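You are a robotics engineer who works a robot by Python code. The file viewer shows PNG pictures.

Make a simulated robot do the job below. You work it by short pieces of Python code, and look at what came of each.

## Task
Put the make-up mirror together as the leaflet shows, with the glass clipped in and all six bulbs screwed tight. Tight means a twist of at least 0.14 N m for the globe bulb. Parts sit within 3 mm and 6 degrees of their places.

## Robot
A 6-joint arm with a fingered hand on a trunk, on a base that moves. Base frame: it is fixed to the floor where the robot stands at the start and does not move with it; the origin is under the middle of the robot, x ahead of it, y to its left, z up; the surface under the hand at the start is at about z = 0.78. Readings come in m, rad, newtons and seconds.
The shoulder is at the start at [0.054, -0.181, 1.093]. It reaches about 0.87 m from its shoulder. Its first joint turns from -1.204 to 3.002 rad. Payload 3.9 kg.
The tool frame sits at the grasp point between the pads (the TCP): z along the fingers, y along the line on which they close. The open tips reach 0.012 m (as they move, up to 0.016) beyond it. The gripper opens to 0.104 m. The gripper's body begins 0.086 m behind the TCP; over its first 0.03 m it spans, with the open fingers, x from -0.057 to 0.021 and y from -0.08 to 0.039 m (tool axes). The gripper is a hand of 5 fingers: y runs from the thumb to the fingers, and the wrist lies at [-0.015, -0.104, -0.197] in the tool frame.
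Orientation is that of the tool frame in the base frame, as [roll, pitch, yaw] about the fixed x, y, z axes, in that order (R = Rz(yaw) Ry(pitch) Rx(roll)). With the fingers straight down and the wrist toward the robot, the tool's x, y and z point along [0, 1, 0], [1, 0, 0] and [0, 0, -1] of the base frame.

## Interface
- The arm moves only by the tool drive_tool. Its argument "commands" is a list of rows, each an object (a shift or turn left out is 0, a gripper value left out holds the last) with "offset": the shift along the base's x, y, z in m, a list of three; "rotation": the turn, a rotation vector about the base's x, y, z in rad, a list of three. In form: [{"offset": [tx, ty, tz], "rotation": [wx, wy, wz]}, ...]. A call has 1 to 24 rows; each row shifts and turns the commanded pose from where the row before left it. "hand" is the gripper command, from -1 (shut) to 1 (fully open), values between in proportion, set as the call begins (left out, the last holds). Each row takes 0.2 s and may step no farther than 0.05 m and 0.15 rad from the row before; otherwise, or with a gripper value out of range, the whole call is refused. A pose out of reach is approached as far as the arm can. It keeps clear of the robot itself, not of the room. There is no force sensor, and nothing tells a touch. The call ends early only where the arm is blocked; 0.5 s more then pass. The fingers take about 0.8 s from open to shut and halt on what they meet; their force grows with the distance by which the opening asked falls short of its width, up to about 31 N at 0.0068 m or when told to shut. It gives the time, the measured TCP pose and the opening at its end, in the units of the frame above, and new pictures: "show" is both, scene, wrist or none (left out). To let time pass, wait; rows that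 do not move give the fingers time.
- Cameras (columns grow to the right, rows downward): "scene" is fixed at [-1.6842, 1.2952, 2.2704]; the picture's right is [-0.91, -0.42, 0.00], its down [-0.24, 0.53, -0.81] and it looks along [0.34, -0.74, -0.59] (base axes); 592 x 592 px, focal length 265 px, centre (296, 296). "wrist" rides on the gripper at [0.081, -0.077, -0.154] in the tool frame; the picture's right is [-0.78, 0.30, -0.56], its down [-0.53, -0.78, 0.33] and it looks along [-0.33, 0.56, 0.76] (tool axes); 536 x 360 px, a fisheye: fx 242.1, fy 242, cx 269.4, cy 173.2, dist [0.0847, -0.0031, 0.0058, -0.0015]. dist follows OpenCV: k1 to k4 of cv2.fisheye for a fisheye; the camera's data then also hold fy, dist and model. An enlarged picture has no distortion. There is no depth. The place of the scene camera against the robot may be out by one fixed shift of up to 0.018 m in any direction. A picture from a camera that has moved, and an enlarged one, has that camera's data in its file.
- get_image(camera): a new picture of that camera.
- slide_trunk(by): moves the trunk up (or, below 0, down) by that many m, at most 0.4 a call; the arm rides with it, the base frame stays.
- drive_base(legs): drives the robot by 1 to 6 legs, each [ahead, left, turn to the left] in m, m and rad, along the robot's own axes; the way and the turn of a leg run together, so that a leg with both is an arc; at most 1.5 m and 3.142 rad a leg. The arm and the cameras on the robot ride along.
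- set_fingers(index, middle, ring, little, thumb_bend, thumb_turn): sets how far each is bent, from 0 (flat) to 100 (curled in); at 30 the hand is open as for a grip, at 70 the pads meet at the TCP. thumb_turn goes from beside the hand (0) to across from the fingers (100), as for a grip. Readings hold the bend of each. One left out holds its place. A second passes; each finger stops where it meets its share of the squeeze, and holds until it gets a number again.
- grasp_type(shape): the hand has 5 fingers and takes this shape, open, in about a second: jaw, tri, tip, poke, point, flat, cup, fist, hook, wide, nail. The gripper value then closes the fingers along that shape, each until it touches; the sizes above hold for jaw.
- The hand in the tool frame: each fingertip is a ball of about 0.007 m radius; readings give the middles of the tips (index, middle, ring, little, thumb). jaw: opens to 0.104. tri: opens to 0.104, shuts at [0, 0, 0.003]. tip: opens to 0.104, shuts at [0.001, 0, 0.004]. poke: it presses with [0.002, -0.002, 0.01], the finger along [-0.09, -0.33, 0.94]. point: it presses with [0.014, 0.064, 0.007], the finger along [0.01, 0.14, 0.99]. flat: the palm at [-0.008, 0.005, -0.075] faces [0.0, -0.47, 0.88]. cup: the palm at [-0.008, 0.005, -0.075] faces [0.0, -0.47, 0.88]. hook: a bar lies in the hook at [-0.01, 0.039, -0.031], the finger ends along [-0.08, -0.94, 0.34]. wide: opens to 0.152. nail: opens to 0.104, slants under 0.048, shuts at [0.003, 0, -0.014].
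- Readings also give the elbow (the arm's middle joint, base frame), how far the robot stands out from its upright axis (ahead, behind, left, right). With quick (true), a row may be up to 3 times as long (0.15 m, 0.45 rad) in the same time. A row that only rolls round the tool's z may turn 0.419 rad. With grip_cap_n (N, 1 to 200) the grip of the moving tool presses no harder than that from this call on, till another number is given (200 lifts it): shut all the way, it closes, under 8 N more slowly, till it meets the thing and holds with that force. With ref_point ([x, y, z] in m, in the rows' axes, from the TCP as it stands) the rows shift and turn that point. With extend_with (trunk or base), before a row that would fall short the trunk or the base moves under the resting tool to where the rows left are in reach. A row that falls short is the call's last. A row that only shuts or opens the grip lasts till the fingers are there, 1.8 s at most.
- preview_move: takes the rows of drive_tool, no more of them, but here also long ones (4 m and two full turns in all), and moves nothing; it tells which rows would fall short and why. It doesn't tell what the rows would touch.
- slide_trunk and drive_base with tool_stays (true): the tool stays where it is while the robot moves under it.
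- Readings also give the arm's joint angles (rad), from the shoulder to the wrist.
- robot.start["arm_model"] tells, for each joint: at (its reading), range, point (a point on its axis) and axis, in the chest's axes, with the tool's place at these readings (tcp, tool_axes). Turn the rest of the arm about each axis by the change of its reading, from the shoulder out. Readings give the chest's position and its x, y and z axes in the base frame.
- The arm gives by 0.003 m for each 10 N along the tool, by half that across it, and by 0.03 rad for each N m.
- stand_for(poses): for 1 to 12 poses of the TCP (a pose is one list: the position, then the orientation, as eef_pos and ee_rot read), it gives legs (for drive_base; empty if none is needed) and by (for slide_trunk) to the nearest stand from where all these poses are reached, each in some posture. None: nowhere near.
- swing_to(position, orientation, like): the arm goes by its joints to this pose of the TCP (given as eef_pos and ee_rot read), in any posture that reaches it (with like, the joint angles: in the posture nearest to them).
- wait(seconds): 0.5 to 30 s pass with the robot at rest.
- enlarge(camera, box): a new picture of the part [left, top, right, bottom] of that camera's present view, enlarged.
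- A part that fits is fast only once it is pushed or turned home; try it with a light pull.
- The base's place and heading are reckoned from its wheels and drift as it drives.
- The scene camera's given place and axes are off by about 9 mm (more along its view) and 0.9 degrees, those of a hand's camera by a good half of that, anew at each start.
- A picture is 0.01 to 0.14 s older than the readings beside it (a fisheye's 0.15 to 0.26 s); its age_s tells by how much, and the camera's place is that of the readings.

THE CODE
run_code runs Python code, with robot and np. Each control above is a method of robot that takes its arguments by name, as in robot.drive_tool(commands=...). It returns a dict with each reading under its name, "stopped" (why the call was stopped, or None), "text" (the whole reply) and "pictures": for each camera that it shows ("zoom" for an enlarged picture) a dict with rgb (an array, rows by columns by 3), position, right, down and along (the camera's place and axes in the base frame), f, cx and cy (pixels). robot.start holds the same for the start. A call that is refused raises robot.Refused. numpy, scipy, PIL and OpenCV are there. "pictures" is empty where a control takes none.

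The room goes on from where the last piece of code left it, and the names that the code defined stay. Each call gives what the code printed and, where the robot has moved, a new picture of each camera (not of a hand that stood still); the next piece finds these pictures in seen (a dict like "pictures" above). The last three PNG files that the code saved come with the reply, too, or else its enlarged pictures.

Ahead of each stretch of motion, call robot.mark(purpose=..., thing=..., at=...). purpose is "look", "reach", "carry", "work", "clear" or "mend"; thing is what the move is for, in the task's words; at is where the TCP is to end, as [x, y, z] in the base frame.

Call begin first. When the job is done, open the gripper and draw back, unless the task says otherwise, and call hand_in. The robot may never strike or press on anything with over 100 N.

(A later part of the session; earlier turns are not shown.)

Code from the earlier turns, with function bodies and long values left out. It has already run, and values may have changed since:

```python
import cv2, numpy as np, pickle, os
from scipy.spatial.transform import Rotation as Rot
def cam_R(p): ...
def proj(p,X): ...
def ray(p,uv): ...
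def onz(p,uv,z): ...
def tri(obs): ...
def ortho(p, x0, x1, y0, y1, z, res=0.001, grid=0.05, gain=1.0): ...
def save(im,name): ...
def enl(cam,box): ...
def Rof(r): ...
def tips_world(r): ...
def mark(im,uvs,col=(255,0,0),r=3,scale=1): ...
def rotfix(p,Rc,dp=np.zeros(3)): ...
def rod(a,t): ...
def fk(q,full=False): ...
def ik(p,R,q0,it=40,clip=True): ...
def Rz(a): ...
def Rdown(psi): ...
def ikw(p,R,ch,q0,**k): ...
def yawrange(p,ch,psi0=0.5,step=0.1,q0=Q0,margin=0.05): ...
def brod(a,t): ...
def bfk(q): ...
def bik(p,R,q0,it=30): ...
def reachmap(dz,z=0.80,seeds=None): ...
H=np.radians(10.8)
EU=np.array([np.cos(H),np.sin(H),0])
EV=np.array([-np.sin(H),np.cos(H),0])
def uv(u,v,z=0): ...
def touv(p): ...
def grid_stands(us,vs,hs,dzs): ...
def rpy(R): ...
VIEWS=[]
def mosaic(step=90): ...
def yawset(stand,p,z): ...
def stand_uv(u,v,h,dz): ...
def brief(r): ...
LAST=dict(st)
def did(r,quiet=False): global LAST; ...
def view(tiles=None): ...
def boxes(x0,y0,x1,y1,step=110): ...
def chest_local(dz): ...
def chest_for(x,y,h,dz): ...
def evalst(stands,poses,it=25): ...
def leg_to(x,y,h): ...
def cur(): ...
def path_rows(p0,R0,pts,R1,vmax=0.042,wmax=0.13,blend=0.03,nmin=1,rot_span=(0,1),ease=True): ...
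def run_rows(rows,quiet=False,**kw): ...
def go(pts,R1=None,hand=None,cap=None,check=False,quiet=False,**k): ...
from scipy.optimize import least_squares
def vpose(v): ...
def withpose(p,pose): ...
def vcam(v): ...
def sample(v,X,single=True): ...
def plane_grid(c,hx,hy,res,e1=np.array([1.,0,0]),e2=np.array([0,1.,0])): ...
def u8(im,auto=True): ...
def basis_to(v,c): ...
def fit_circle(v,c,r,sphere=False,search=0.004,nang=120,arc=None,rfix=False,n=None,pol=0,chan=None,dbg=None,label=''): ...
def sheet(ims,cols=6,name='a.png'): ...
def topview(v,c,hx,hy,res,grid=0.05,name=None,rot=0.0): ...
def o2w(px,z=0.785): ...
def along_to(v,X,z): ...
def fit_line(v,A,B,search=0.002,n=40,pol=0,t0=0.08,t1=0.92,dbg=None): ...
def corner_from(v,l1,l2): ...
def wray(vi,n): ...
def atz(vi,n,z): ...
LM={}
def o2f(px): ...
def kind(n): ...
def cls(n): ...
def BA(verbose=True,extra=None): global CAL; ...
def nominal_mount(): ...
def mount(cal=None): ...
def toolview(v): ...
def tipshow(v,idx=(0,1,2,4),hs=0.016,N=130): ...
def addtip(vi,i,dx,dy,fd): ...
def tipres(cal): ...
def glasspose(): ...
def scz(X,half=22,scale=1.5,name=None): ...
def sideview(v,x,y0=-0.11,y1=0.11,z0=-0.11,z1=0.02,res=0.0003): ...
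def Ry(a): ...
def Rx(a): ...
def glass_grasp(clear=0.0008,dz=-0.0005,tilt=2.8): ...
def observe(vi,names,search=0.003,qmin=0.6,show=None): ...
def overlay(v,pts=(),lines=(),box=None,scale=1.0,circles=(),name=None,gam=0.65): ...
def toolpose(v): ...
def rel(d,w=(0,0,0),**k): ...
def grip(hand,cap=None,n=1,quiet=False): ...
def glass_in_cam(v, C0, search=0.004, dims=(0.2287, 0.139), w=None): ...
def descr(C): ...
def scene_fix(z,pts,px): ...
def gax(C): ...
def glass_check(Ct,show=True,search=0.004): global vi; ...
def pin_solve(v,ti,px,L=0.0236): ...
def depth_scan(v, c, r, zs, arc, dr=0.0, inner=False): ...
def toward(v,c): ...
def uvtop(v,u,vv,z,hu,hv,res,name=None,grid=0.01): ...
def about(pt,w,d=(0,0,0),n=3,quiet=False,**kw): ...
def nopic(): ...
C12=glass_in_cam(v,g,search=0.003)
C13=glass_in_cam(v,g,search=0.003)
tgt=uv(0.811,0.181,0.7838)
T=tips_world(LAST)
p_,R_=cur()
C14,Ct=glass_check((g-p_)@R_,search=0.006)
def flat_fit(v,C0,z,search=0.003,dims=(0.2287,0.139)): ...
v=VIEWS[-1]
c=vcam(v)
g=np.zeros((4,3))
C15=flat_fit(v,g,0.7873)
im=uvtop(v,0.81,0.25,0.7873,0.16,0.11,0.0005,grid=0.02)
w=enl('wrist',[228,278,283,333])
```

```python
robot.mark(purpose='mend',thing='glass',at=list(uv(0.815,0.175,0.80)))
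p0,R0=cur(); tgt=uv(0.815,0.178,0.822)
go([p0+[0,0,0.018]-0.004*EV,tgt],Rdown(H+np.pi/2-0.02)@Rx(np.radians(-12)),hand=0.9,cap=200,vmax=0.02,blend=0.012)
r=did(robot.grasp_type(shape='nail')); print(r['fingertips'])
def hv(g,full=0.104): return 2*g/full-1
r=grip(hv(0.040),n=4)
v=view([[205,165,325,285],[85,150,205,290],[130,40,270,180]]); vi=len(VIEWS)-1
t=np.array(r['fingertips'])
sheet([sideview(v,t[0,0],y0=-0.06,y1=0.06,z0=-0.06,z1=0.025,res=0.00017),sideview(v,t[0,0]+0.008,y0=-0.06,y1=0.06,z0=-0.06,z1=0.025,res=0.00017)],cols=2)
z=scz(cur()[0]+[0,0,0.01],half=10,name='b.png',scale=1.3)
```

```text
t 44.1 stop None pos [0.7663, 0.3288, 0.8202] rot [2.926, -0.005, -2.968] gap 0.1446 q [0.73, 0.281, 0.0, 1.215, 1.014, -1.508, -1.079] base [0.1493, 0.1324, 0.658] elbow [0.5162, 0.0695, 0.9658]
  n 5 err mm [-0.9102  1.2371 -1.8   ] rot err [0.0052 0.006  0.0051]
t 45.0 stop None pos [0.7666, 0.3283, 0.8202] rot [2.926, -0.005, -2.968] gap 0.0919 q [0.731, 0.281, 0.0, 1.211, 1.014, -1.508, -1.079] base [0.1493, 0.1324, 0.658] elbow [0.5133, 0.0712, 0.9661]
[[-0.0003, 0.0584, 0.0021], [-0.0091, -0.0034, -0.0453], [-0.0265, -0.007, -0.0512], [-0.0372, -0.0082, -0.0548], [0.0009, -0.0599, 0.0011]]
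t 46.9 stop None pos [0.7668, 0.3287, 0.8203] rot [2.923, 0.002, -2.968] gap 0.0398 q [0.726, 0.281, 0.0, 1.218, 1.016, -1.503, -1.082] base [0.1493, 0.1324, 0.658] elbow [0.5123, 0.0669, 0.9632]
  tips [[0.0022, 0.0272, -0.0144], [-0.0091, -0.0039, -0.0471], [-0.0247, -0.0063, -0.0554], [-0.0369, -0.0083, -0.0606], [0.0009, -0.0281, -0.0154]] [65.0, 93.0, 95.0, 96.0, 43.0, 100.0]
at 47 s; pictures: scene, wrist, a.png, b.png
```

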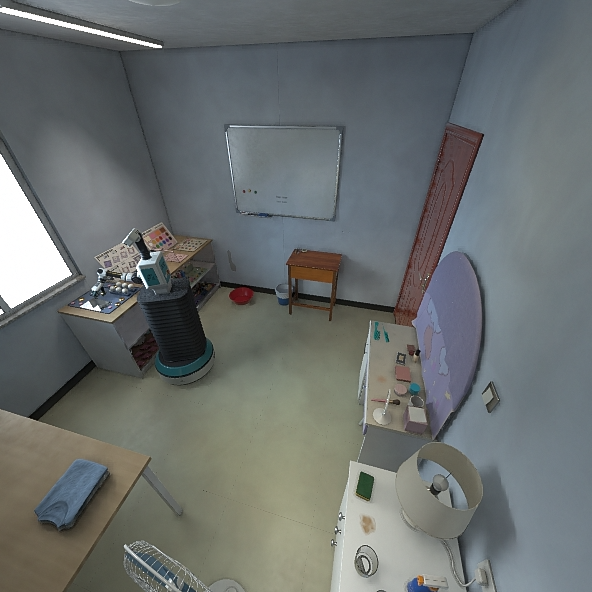

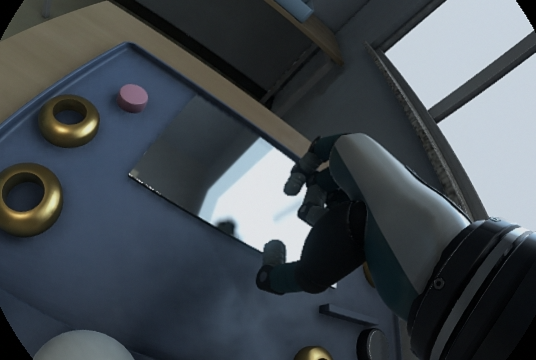

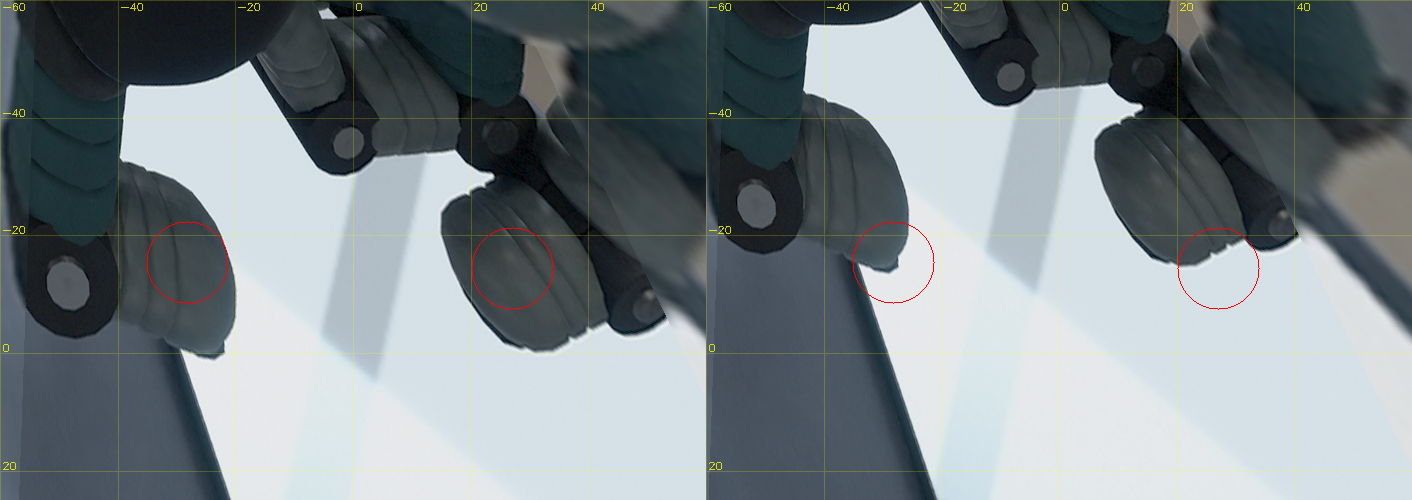

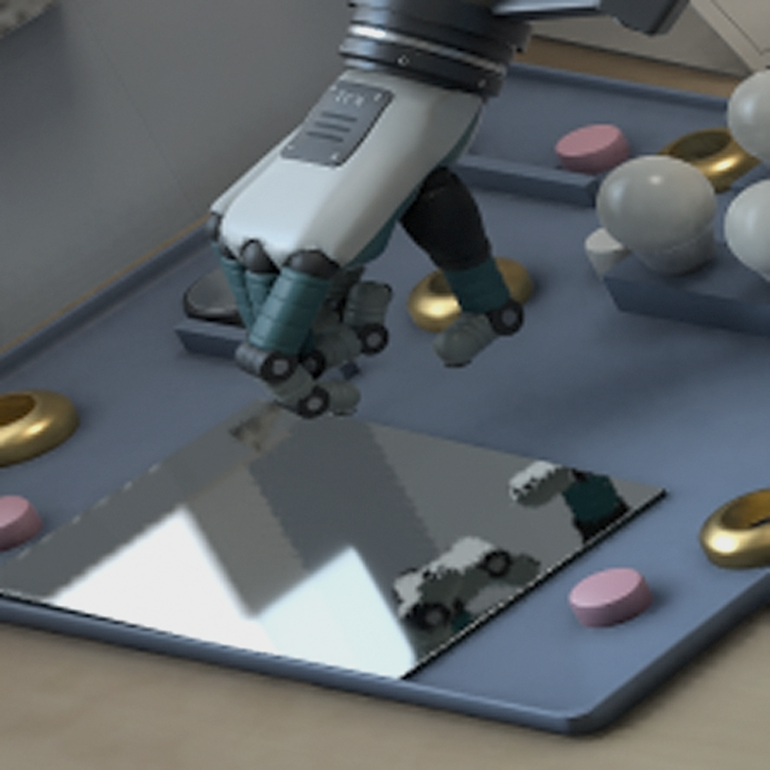

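```python
CMD=list(cur())
def track(rows,ref=None):
    p,R=CMD
    rl=None if ref is None else R.T@np.array(ref)
    for w in rows:
        dR=Rot.from_rotvec(w['rotation']).as_matrix()
        if rl is None: p=p+np.array(w['offset'])
        else: p=p+R@rl+np.array(w['offset'])-dR@R@rl
        R=dR@R
    CMD[0],CMD[1]=p,R
def defl():
    p,R=cur(); d=p-CMD[0]; w=Rot.from_matrix(R@CMD[1].T).as_rotvec()
    print('  defl uvz mm',np.r_[touv(d),d[2]].round(4)*1000,'rot',np.r_[touv(w),w[2]].round(4)); return d,w
def sync(): CMD[0],CMD[1]=cur()
def run_rows(rows,quiet=False,**kw):
    for i in range(0,len(rows),24):
        r=did(robot.drive_tool(commands=rows[i:i+24],**kw),quiet=quiet); track(rows[i:i+24],kw.get('ref_point'))
        if r['stopped']: print(r['text']); sync(); break
    return r
def about(pt,w,d=(0,0,0),n=3,quiet=False,**kw):
    p0,R0=cur(); w=np.array(w,float); d=np.array(d,float)
    wt=np.minimum(1,np.minimum((np.arange(n)+1)/2.0,(n-np.arange(n))/2.5)); wt/=wt.sum()
    rows=[dict(offset=[float(x) for x in d*a],rotation=[float(x) for x in w*a]) for a in wt]
    return run_rows(rows,quiet=quiet,ref_point=[float(x) for x in np.array(pt)-p0],**kw)
def uvz(p): return np.r_[touv(p),p[2]]
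v=VIEWS[-1]; C15=flat_fit(v,C15,0.7873,search=0.003); print([touv(x) for x in C15])
observe(len(VIEWS)-1,['clipD','rE','rF'])
p_,R_=toolpose(v); th=p_+R_@np.array([0.0006,-0.0275,-0.015]); print(uvz(th),uvz(tips_world(LAST)[4]))
edge=touv((C15[1]+C15[2])/2); d=uv(edge[0],edge[1]-0.013,0.7915)-th; print(d)
robot.mark(purpose='reach',thing='glass',at=list(cur()[0]+d))
about(tips_world(LAST)[4],0.07*EU,d=d,n=7); defl(); print(LAST['fingertips'],uvz(tips_world(LAST)[4]))
v=view([[235,225,305,295],[85,130,205,270],[130,40,270,180],[280,240,380,340]]); vi=len(VIEWS)-1
C16=flat_fit(v,C15,0.7873,search=0.003); print([touv(x) for x in C16],C16[0,2])
save(u8(v['tiles'][0]['rgb'].astype(float)**0.6*9),'a.png')
z=scz(tips_world(LAST)[4],half=8,name='b.png',scale=1.0)
```

```text
edges q [0.32, 0.58, 1.0, 0.16] res [-2.3  1.8  0.1 -0.1  1.  -1.3]
[array([0.9329, 0.3042]), array([0.9297, 0.1652]), array([0.701 , 0.1706]), array([0.7043, 0.3096])]
clipD [0.7 0.4 0. ] 0.92 | rE [0.8 0.4 0. ] 1.0 | rF [0.8 0.4 0. ] 0.95 | 
[0.815  0.1492 0.829 ] [0.8134 0.1484 0.8292]
[-0.0007  0.0056 -0.0375]
t 48.6 stop None pos [0.767, 0.3341, 0.7869] rot [2.853, 0.001, -2.97] gap 0.0398 q [0.726, 0.281, 0.0, 1.086, 1.093, -1.408, -1.206] base [0.1493, 0.1324, 0.658] elbow [0.5123, 0.0669, 0.9632]
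  defl uvz mm [ 0.8 -1.   1.9] rot [ 0.     -0.     -0.0019]
[[0.0022, 0.0272, -0.0144], [-0.0091, -0.0039, -0.0471], [-0.0247, -0.0063, -0.0554], [-0.0369, -0.0083, -0.0606], [0.0009, -0.0281, -0.0154]] [0.8146 0.1532 0.7937]
edges q [0.4, 0.6, 0.98, 0.24] res [-1.7  1.6 -0.7  0.7  1.8 -1.8]
[array([0.9332, 0.3026]), array([0.9301, 0.1636]), array([0.7015, 0.1686]), array([0.7045, 0.3076])] 0.7867280624325403
at 49 s; pictures: scene, wrist, a.png, b.png
```

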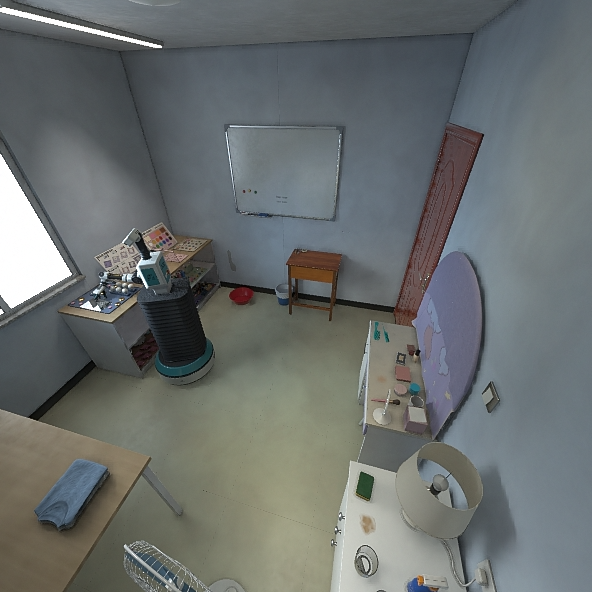

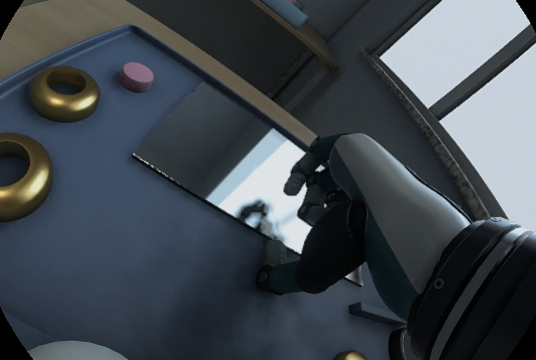

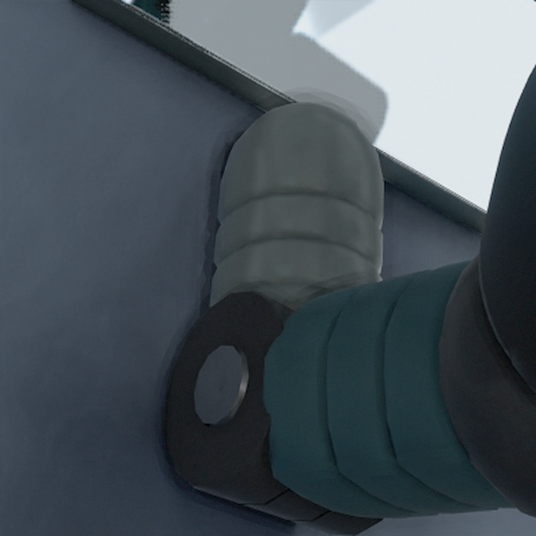

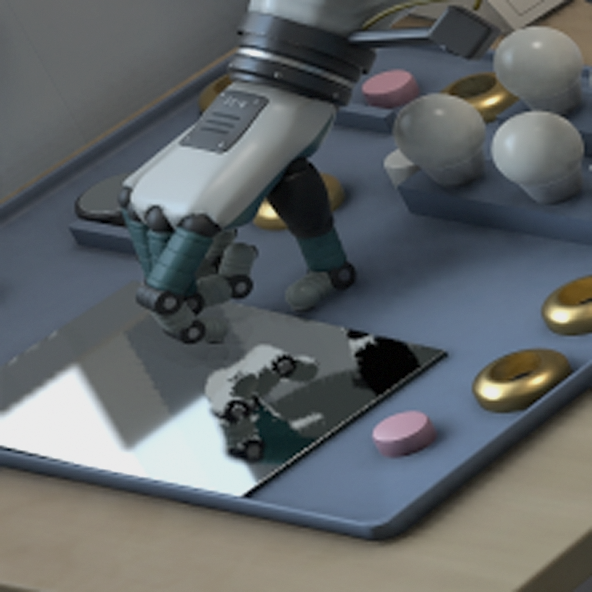

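```python
def step(du=0,dv=0,dz=0,w=(0,0,0),n=3,**kw):
    d=uv(du,dv,dz); w=np.array(w,float)
    wt=np.minimum(1,np.minimum((np.arange(n)+1)/2.0,(n-np.arange(n))/2.5)); wt/=wt.sum()
    r=run_rows([dict(offset=[float(x) for x in d*a],rotation=[float(x) for x in w*a]) for a in wt],**kw); defl(); return r
robot.mark(purpose='work',thing='glass',at=list(uv(0.816,0.195,0.80)))
rows=[dict(offset=[float(x) for x in uv(0.0003,a,b)],rotation=[0,0,0]) for a,b in[(0.001,-0.0015),(0.002,-0.001),(0.003,0),(0.003,0),(0.002,0)]]
run_rows(rows); defl(); print(LAST['fingertips'][4],uvz(tips_world(LAST)[4]))
def gl_look(C,flat=True,box=[235,225,305,295],search=0.004):
    global vi
    v=view([box,[85,130,205,270],[130,40,270,180],[280,240,380,340]]); vi=len(VIEWS)-1
    C=flat_fit(v,C,0.7873,search=search) if flat else glass_in_cam(v,C,search=search)
    print(np.array([uvz(x) for x in C])); descr(C)
    z=scz(tips_world(LAST)[4],half=8)
    sheet([u8(v['tiles'][0]['rgb'].astype(float)**0.6*9),u8(z['rgb'].astype(float)**0.8*3)],cols=2)
    return C
C17=gl_look(C16)
```

```text
t 49.8 stop None pos [0.7678, 0.3441, 0.7848] rot [2.863, 0.003, -2.968] gap 0.0408 q [0.75, 0.257, 0.0, 1.051, 1.058, -1.4, -1.211] base [0.1493, 0.1324, 0.658] elbow [0.5123, 0.077, 0.9714]
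  defl uvz mm [ 2.  -2.3  2.3] rot [-0.01   -0.0019  0.0001]
[0.0016, -0.0283, -0.0146] [0.8166 0.1629 0.791 ]
edges q [0.38, 0.58, 0.98, 0.28] res [-1.2  0.8  0.2  0.   0.7 -0.9 -0.2  0.6]
[[0.9331 0.3079 0.7865]
 [0.9318 0.1689 0.7865]
 [0.7031 0.1711 0.7865]
 [0.7044 0.3101 0.7865]]
c [0.7587 0.3885 0.7865] yaw 10.24 pitch 0.00 roll 0.00
at 50 s; pictures: scene, wrist, a.png
```

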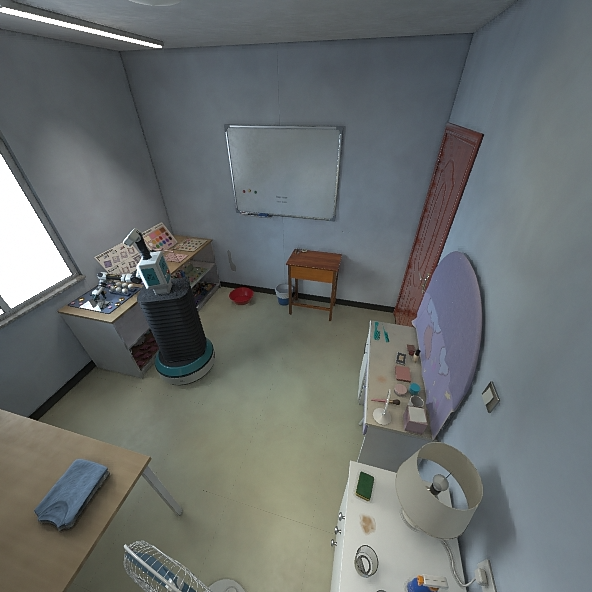

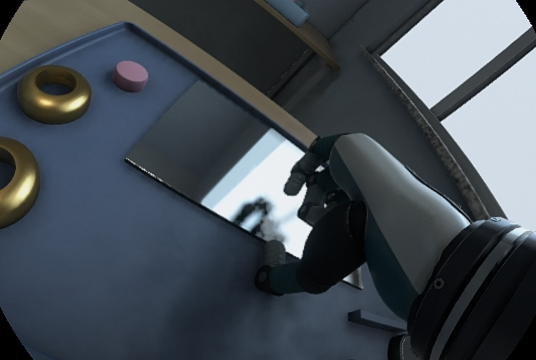

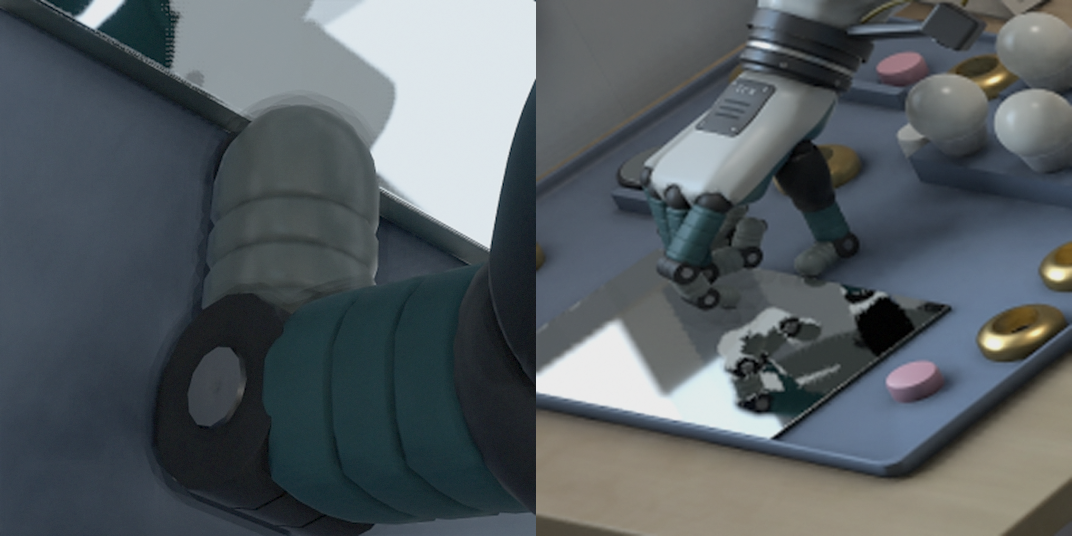

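```python
step(dv=0.0055,n=3); print(LAST['fingertips'][4],uvz(tips_world(LAST)[4]))
step(dv=0.0015,dz=0.010,n=5); print(LAST['fingertips'][4],uvz(tips_world(LAST)[4]))
g=C17+0.002*EV; g[[1,2],2]+=0.004
C18=gl_look(g,flat=False,search=0.005)
observe(vi,['clipD','rE','rF'])
```

```text
t 50.9 stop None pos [0.7687, 0.3468, 0.785] rot [2.863, 0.003, -2.968] gap 0.0407 q [0.757, 0.248, 0.0, 1.04, 1.049, -1.398, -1.213] base [0.1493, 0.1324, 0.658] elbow [0.5144, 0.0798, 0.9699]
  defl uvz mm [ 3.4 -5.3  2.5] rot [-0.01   -0.0019  0.0001]
[0.0031, -0.0282, -0.0154] [0.8165 0.1653 0.792 ]
t 52.2 stop None pos [0.7653, 0.3521, 0.7926] rot [2.852, 0.0, -2.97] gap 0.0382 q [0.75, 0.248, 0.0, 1.072, 1.058, -1.405, -1.19] base [0.1492, 0.1325, 0.658] elbow [0.5124, 0.0804, 0.9692]
  defl uvz mm [ 1.  -1.   0.1] rot [ 0.001   0.0009 -0.0019]
[0.0023, -0.0279, -0.0156] [0.8149 0.1713 0.7996]
edges q [0.48, 0.64, 0.98, 0.36] res [ 2.7 -1.  -0.2 -1.8 -1.8  2.8 -1.4 -1.8]
[[0.9282 0.3169 0.786 ]
 [0.9299 0.178  0.789 ]
 [0.7012 0.1751 0.7867]
 [0.6995 0.3141 0.7837]]
c [0.7542 0.3943 0.7863] yaw 11.52 pitch 0.57 roll -1.24
at 52 s; pictures: scene, wrist, a.png
```

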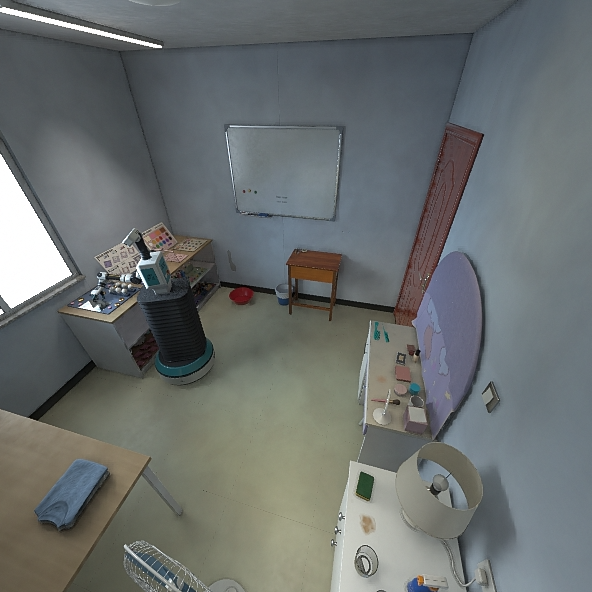

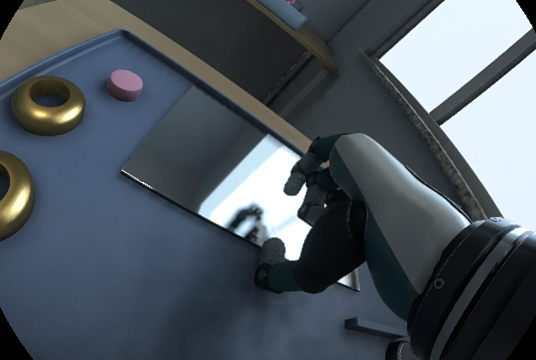

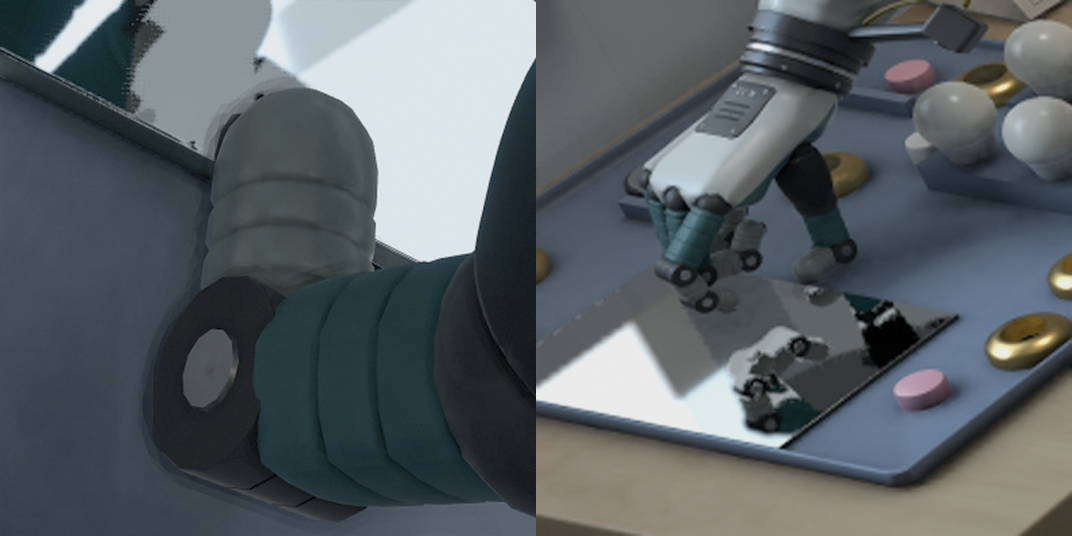

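```python
v=VIEWS[vi]; v['tiles'].append(enl('wrist',[10,55,150,145])); dbg=[]
for n in ['clipD','rF']:
    r_,sp,z=kind(n); f=fit_circle(v,LM[n]+0.004*EV,r_,search=0.007,dbg=dbg,label=n); print(n,uvz(f['c']-LM[n])*1000,f['q'],f['r']*2)
C18=flat_fit(v,C18,0.7873); print(np.array([uvz(x) for x in C18]))
print(uvz(toolpose(v)[0]),uvz(cur()[0]))
# thickness of the glass from its right side face
A,B=C18[2],C18[1]; zs=np.arange(-0.008,0.003,0.0001); X=(A+(B-A)*np.linspace(0.05,0.4,30)[:,None])[:,None]+zs[None,:,None]*np.array([0,0,1.])
print(np.c_[zs*1000,sample(v,X).mean((0,2))][::4].round(1).tolist())
w=enl('wrist',[112,155,152,195]); sheet([cv2.resize(d,(536,536)) for d in dbg[:1]]+[u8(w['rgb'].astype(float)**0.6*9)],cols=2)
```

```text
clipD [-1.3918  6.2308  0.    ] 0.9666666666666667 0.026238114719745773
rF [-1.4616  5.8792  0.    ] 0.9916666666666667 0.026132332705521243
edges q [0.42, 0.6, 0.98, 0.48] res [ 1.3 -1.4 -0.7  1.1  0.4 -0.5  0.3  0.2]
[[0.9284 0.3173 0.7883]
 [0.9306 0.1783 0.7883]
 [0.702  0.1747 0.7883]
 [0.6997 0.3137 0.7883]]
[0.8171 0.2038 0.792 ] [0.8177 0.2025 0.7926]
[[-8.0, 59.8], [-7.6, 57.0], [-7.2, 54.1], [-6.8, 51.2], [-6.4, 48.6], [-6.0, 46.1], [-5.6, 43.5], [-5.2, 41.1], [-4.8, 37.4], [-4.4, 32.7], [-4.0, 30.4], [-3.6, 22.0], [-3.2, 17.7], [-2.8, 18.7], [-2.4, 18.8], [-2.0, 19.0], [-1.6, 20.1], [-1.2, 23.1], [-0.8, 25.8], [-0.4, 32.4], [-0.0, 78.9], [0.4, 83.7], [0.8, 102.4], [1.2, 104.1], [1.6, 107.1], [2.0, 108.5], [2.4, 108.4], [2.8, 108.1]]
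at 52 s; pictures: a.png
```

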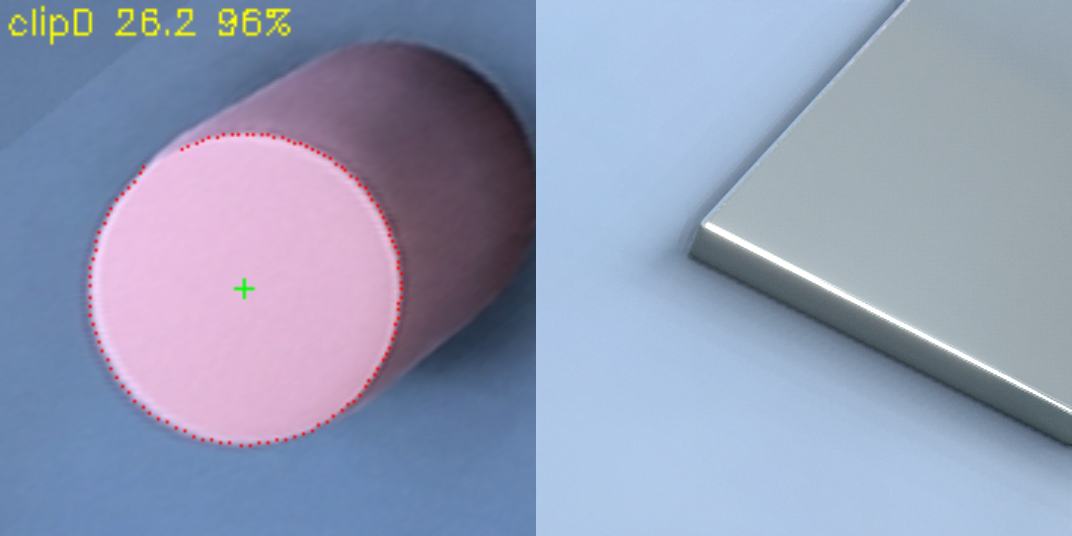

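```python
def rows_uvz(lst,w=None): return [dict(offset=[float(x) for x in uv(*a)],rotation=[0,0,0] if w is None else [float(x) for x in w[i]]) for i,a in enumerate(lst)]
th_cmd=uvz(CMD[0]+CMD[1]@np.array([0.0018,-0.028,-0.0152])); print(th_cmd)
dv0=0.164-th_cmd[1]; dz0=0.7893-th_cmd[2]
run_rows(rows_uvz([(0,dv0*0.5,0),(0,dv0*0.5,dz0*0.3),(0,0,dz0*0.45),(0,0.001,dz0*0.25),(0,0.0025,0),(0,0.0025,0),(0,0.002,0.0003)])); defl(); print(LAST['fingertips'][4],uvz(tips_world(LAST)[4]))
C19=gl_look(C18,flat=True,search=0.003)
v=VIEWS[vi]; p_,R_=toolpose(v); print('thumb by camera',uvz(p_+R_@np.array(LAST['fingertips'][4])))
```

```text
[0.8144 0.1723 0.7991]
t 53.9 stop None pos [0.7674, 0.3507, 0.786] rot [2.862, 0.003, -2.971] gap 0.0407 q [0.759, 0.244, 0.0, 1.04, 1.047, -1.396, -1.211] base [0.1493, 0.1324, 0.658] elbow [0.5123, 0.0832, 0.9719]
  defl uvz mm [ 2.8 -2.4  3. ] rot [-0.009  -0.0019 -0.0029]
[0.0023, -0.0279, -0.0156] [0.8166 0.1696 0.7933]
edges q [0.36, 0.48, 0.98, 0.2] res [-1.6  1.4  0.  -0.1  0.7 -0.8]
[[0.9285 0.3185 0.7868]
 [0.9306 0.1796 0.7868]
 [0.7019 0.1761 0.7868]
 [0.6998 0.3151 0.7868]]
c [0.7544 0.3957 0.7868] yaw 11.67 pitch 0.00 roll 0.00
thumb by camera [0.8157 0.1709 0.7947]
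at 54 s; pictures: scene, wrist, a.png
```

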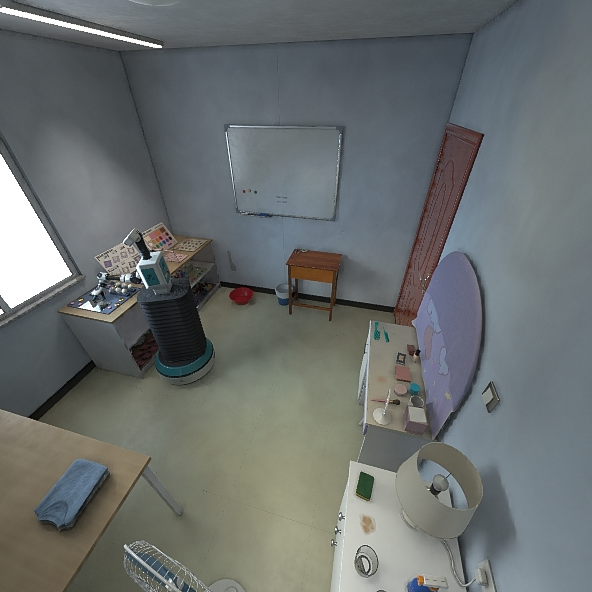

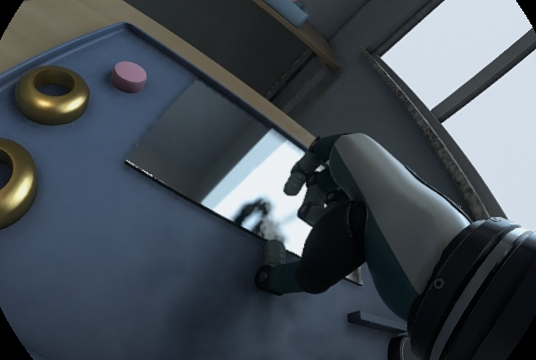

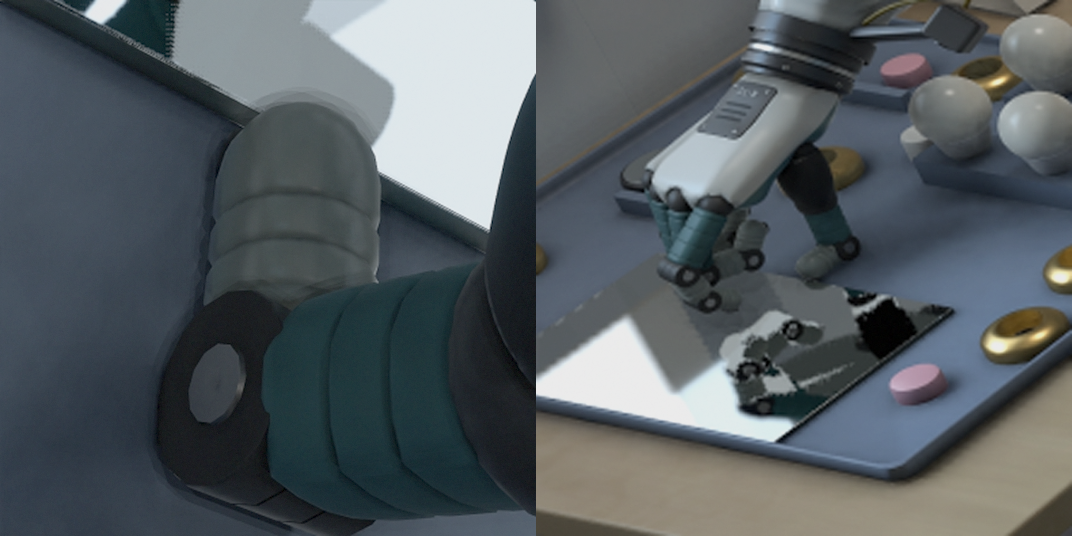

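```python
v=VIEWS[vi]; t=withpose(v['tiles'][0],mount()); p_,R_=toolpose(v)
d=ray(t,np.array([217.5,383.]))
for x in(0.009,0.011,0.013):
    X=t['position']+d*(x-t['position'][0])/d[0]; print(x,X,uvz(p_+R_@X))
# draw capsule model
w=enl('wrist',[240,228,300,298]); wt=withpose(w,mount()); im=cv2.resize(u8(w['rgb'].astype(float)**0.55*11),None,fx=1.4,fy=1.4,interpolation=cv2.INTER_CUBIC)
tip=np.array([0.0018,-0.028,-0.0152]); L=np.linalg.norm(tip-wt['position']); e1,e2=basis_to(dict(pose=mount()),tip); a=np.linspace(0,2*np.pi,50)
for r_ in(0.007,0.0085): cv2.polylines(im,[np.round(proj(wt,tip+r_*(np.cos(a)[:,None]*e1+np.sin(a)[:,None]*e2))*1.4).astype(np.int32)],True,(255,0,0),1,cv2.LINE_AA)
save(im,'a.png')
z=scz(tips_world(LAST)[4],half=4,name='b.png',scale=1.0)
```

```text
0.009 [ 0.009  -0.051  -0.0227] [0.8086 0.1468 0.7952]
0.011 [ 0.011  -0.0518 -0.0261] [0.8066 0.1452 0.7982]
0.013 [ 0.013  -0.0525 -0.0295] [0.8045 0.1436 0.8013]
at 54 s; pictures: a.png, b.png
```

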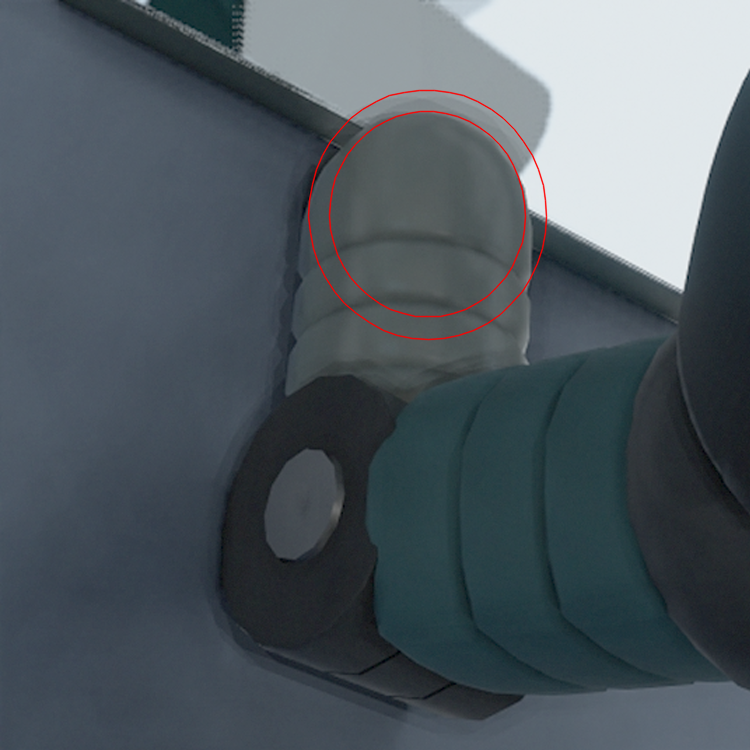

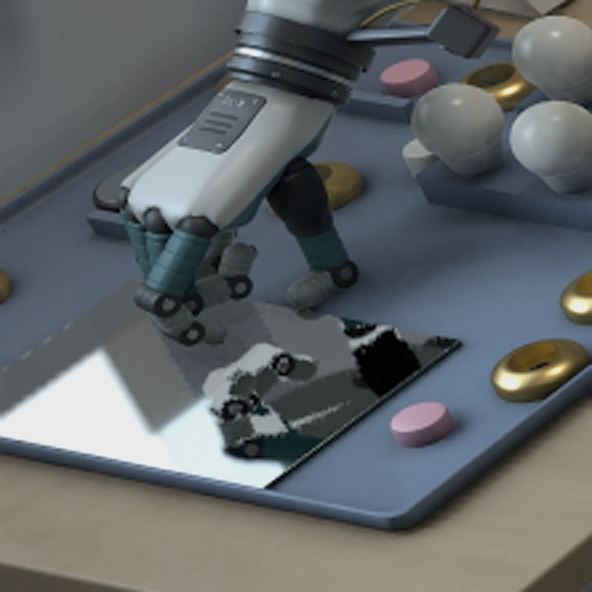

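```python
run_rows(rows_uvz([(0,0.0015,0.0008),(0,0.0012,0.0012),(0,0.0012,0.0015),(0,0.0012,0.0018),(0,0.0012,0.002),(0,0.0012,0.002),(0,0.001,0.002),(0,0.0005,0.001)])); defl(); print(LAST['fingertips'][4],uvz(tips_world(LAST)[4]))
g=C19+0.005*EV; g[[1,2],2]+=0.004
C20=gl_look(g,flat=False,search=0.006)
```

```text
t 55.7 stop None pos [0.7643, 0.3615, 0.7951] rot [2.852, 0.001, -2.97] gap 0.0396 q [0.763, 0.23, 0.0, 1.065, 1.04, -1.403, -1.183] base [0.1493, 0.1325, 0.658] elbow [0.5125, 0.0857, 0.9715]
  defl uvz mm [ 1.8 -0.3 -0.2] rot [ 0.001  -0.0001 -0.0019]
[0.0011, -0.0273, -0.0144] [0.8169 0.1816 0.8011]
edges q [0.48, 0.6, 0.98, 0.38] res [ 3.1 -1.1 -0.3 -2.  -2.1  3.2 -1.6 -2.1]
[[0.9292 0.3223 0.7867]
 [0.9309 0.1833 0.7891]
 [0.7022 0.1805 0.7862]
 [0.7006 0.3195 0.7838]]
c [0.7542 0.3998 0.7864] yaw 11.50 pitch 0.73 roll -0.99
at 56 s; pictures: scene, wrist, a.png
```

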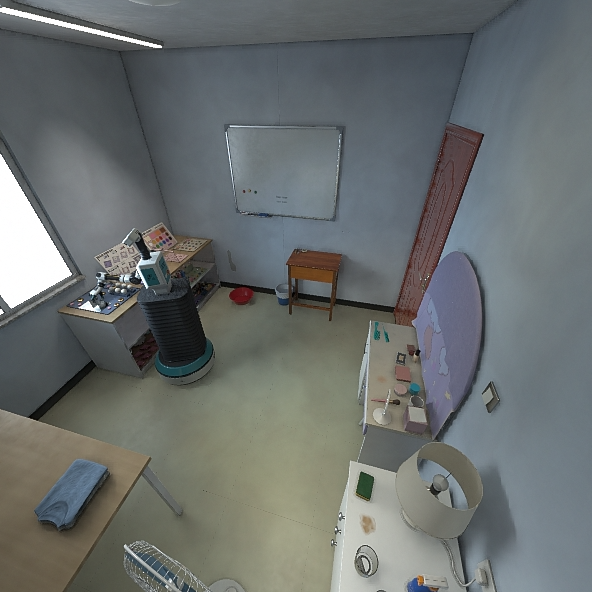

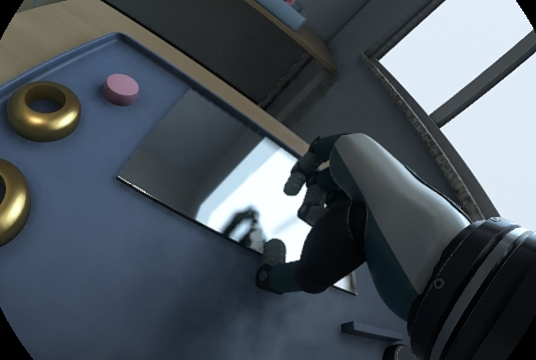

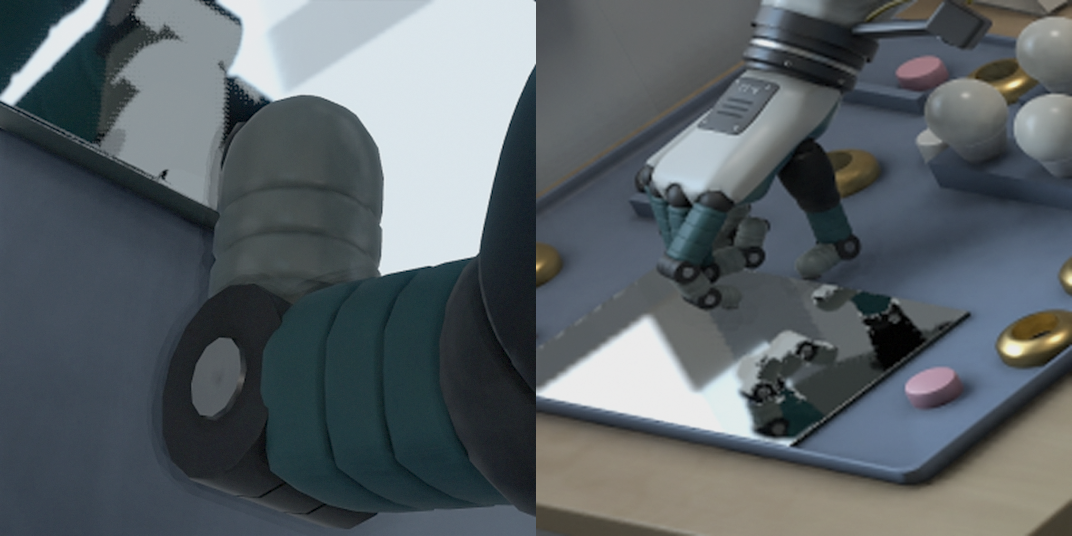

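```python
v=VIEWS[vi]; C20=flat_fit(v,C20,0.7872); ed=uvz((C20[1]+C20[2])/2); print(ed)
sync(); T=tips_world(LAST); th=uvz(T[4]); print(th)
about(T[4],-0.13*EU,d=uv(0,ed[1]-0.0125-th[1],0.0),n=4); th=uvz(tips_world(LAST)[4]); print(th); defl()
dz0=0.7875-th[2]
run_rows(rows_uvz([(0,0,dz0*0.3),(0,0,dz0*0.3),(0,0.0005,dz0*0.25),(0,0.001,dz0*0.15),(0,0.0025,0),(0,0.0025,0),(0,0.0025,0),(0,0.002,0),(0,0.001,0)])); defl(); print(LAST['fingertips'],uvz(tips_world(LAST)[4]),uvz(tips_world(LAST)[0]))
C21=gl_look(C20,flat=True,search=0.004)
v=VIEWS[vi]; p_,R_=toolpose(v); print('thumb by camera',uvz(p_+R_@np.array(LAST['fingertips'][4])))
```

```text
edges q [0.34, 0.64, 1.0, 0.5] res [ 0.  -1.   0.1  1.2  0.2 -0.8  1.   1.1]
[0.8174 0.1819 0.7883]
[0.8169 0.1816 0.8011]
t 56.8 stop None pos [0.765, 0.3486, 0.7918] rot [2.978, -0.003, -2.969] gap 0.0396 q [0.777, 0.206, 0.0, 1.08, 0.897, -1.464, -1.136] base [0.1493, 0.1324, 0.658] elbow [0.5111, 0.0991, 0.9727]
[0.8152 0.1698 0.8016]
  defl uvz mm [-1.7  0.5  0.6] rot [0.0041 0.0061 0.0007]
t 59.0 stop None pos [0.7659, 0.3575, 0.7812] rot [2.99, 0.004, -2.972] gap 0.04 q [0.801, 0.178, 0.0, 1.009, 0.864, -1.426, -1.168] base [0.1493, 0.1324, 0.658] elbow [0.512, 0.1054, 0.978]
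  defl uvz mm [ 0.8 -3.   4. ] rot [-0.008  -0.0007 -0.0023]
[[0.0022, 0.0272, -0.0144], [-0.0091, -0.0039, -0.0471], [-0.0247, -0.0063, -0.0554], [-0.0353, -0.0083, -0.061], [0.0009, -0.029, -0.0153]] [0.8178 0.1767 0.7919] [0.8175 0.2324 0.7995]
edges q [0.34, 0.6, 1.0, 0.4] res [ 3.5 -2.1 -1.9  0.3  0.6  0.2 -1.5 -1. ]
[[0.9304 0.3235 0.7872]
 [0.9322 0.1845 0.7872]
 [0.7036 0.1815 0.7872]
 [0.7017 0.3205 0.7872]]
c [0.7552 0.4011 0.7872] yaw 11.56 pitch 0.00 roll 0.00
thumb by camera [0.8186 0.1771 0.7915]
at 59 s; pictures: scene, wrist, a.png
```

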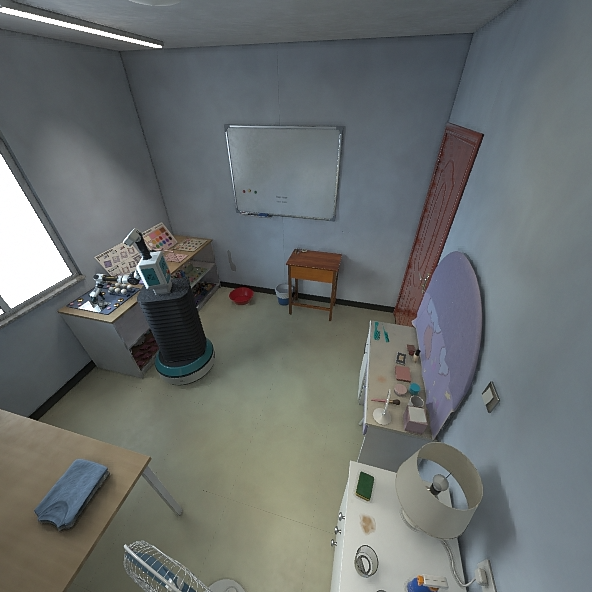

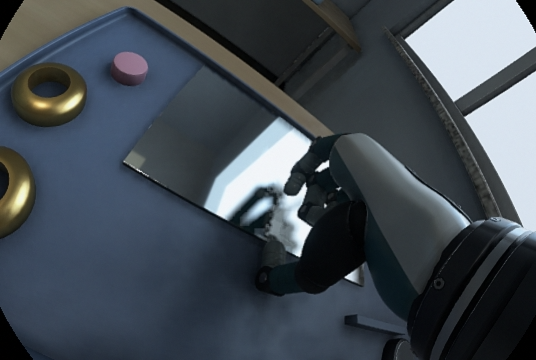

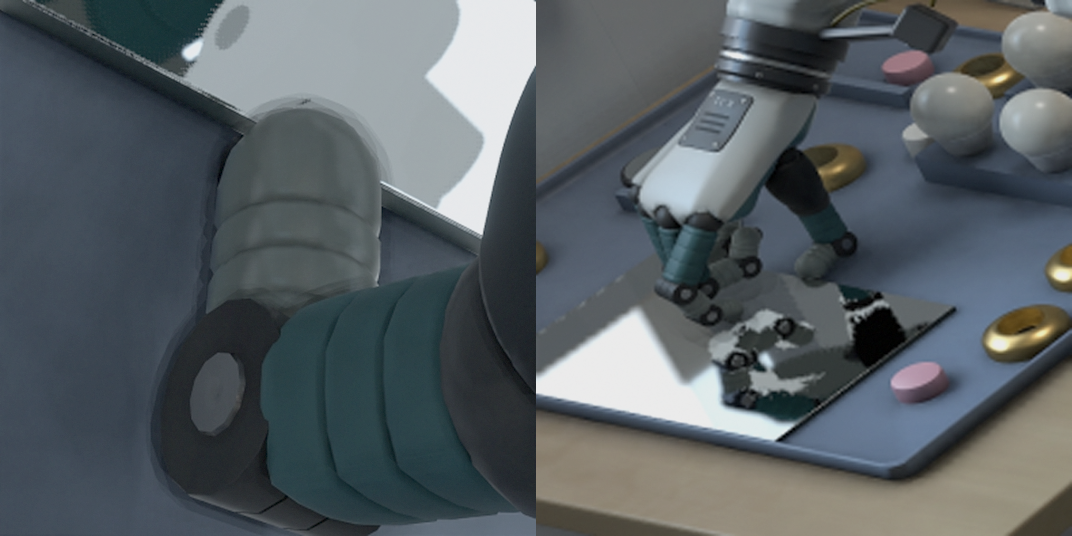

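```python
v=VIEWS[vi]; w=enl('wrist',[112,145,152,185]); w2=enl('wrist',[225,205,275,255]); v['tiles']+=[w,w2]
sheet([u8(w['rgb'].astype(float)**0.6*9),u8(w2['rgb'].astype(float)**0.5*14)],cols=2)
Cq=glass_in_cam(v,C21,search=0.001); descr(Cq)
A,B=C21[2],C21[1]; zs=np.arange(-0.010,0.002,0.0001); X=(A+(B-A)*np.linspace(0.03,0.15,30)[:,None])[:,None]+zs[None,:,None]*np.array([0,0,1.])
print(np.c_[zs*1000,sample(v,X).mean((0,2))][::4].round(1).tolist())
```

```text
edges q [0.36, 0.58, 1.0, 0.46] res [ 2.  -0.8 -1.5  0.2 -0.1  0.8 -0.  -2.1]
c [0.7548 0.4015 0.7867] yaw 11.40 pitch 0.39 roll 0.26
[[-10.0, 70.0], [-9.6, 67.9], [-9.2, 66.3], [-8.8, 64.2], [-8.4, 61.1], [-8.0, 58.0], [-7.6, 55.2], [-7.2, 52.5], [-6.8, 49.8], [-6.4, 47.2], [-6.0, 44.2], [-5.6, 41.0], [-5.2, 38.5], [-4.8, 34.9], [-4.4, 30.3], [-4.0, 27.8], [-3.6, 25.5], [-3.2, 14.9], [-2.8, 15.2], [-2.4, 17.8], [-2.0, 19.5], [-1.6, 21.7], [-1.2, 23.6], [-0.8, 26.2], [-0.4, 26.8], [-0.0, 38.6], [0.4, 114.7], [0.8, 110.5], [1.2, 78.8], [1.6, 83.4]]
at 59 s; pictures: a.png
```

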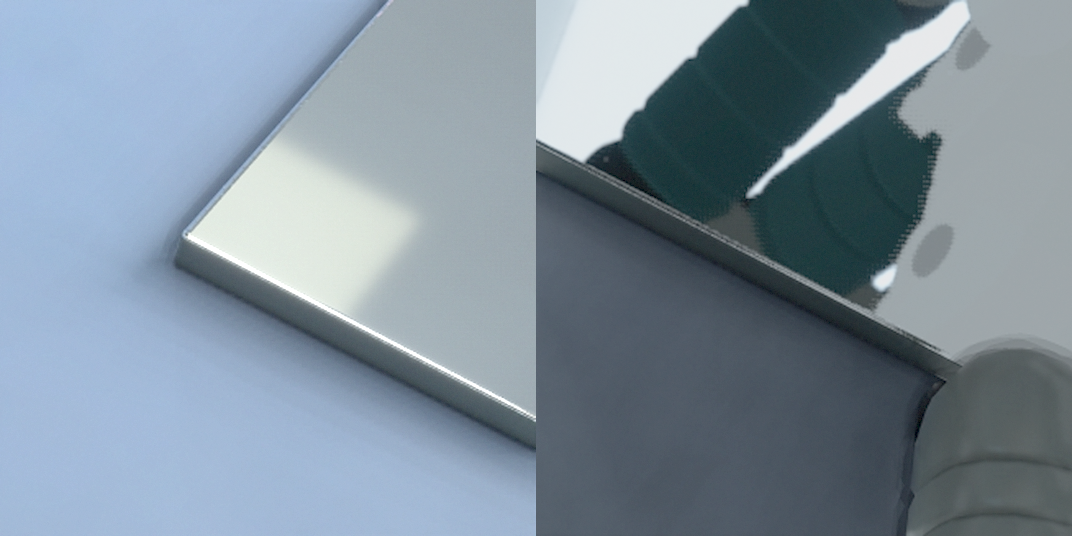

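```python
run_rows(rows_uvz([(0,0.002,0),(0,0.0005,0.002),(0,0.0003,0.003),(0,0.0002,0.003),(0,0.0002,0.003),(0,0.0002,0.002)])); defl(); print(LAST['fingertips'][4],uvz(tips_world(LAST)[4]))
g=C21+0.003*EV; g[[1,2],2]+=0.004
C22=gl_look(g,flat=False,search=0.006)
```

```text
t 60.8 stop None pos [0.764, 0.3648, 0.7886] rot [2.982, -0.002, -2.968] gap 0.0401 q [0.801, 0.173, 0.0, 1.037, 0.867, -1.442, -1.145] base [0.1492, 0.1325, 0.658] elbow [0.5078, 0.1124, 0.9769]
  defl uvz mm [ 0.3  1.2 -1.6] rot [0.0001 0.0052 0.0017]
[0.0019, -0.0283, -0.0155] [0.8165 0.1848 0.7994]
edges q [0.52, 0.64, 0.96, 0.42] res [ 1.  -0.2  0.3 -1.1 -1.1  1.5 -0.7 -0.6]
[[0.9276 0.3292 0.785 ]
 [0.93   0.1903 0.789 ]
 [0.7013 0.1864 0.7887]
 [0.699  0.3253 0.7846]]
c [0.7517 0.4059 0.7868] yaw 11.76 pitch 0.09 roll -1.68
at 61 s; pictures: scene, wrist, a.png
```

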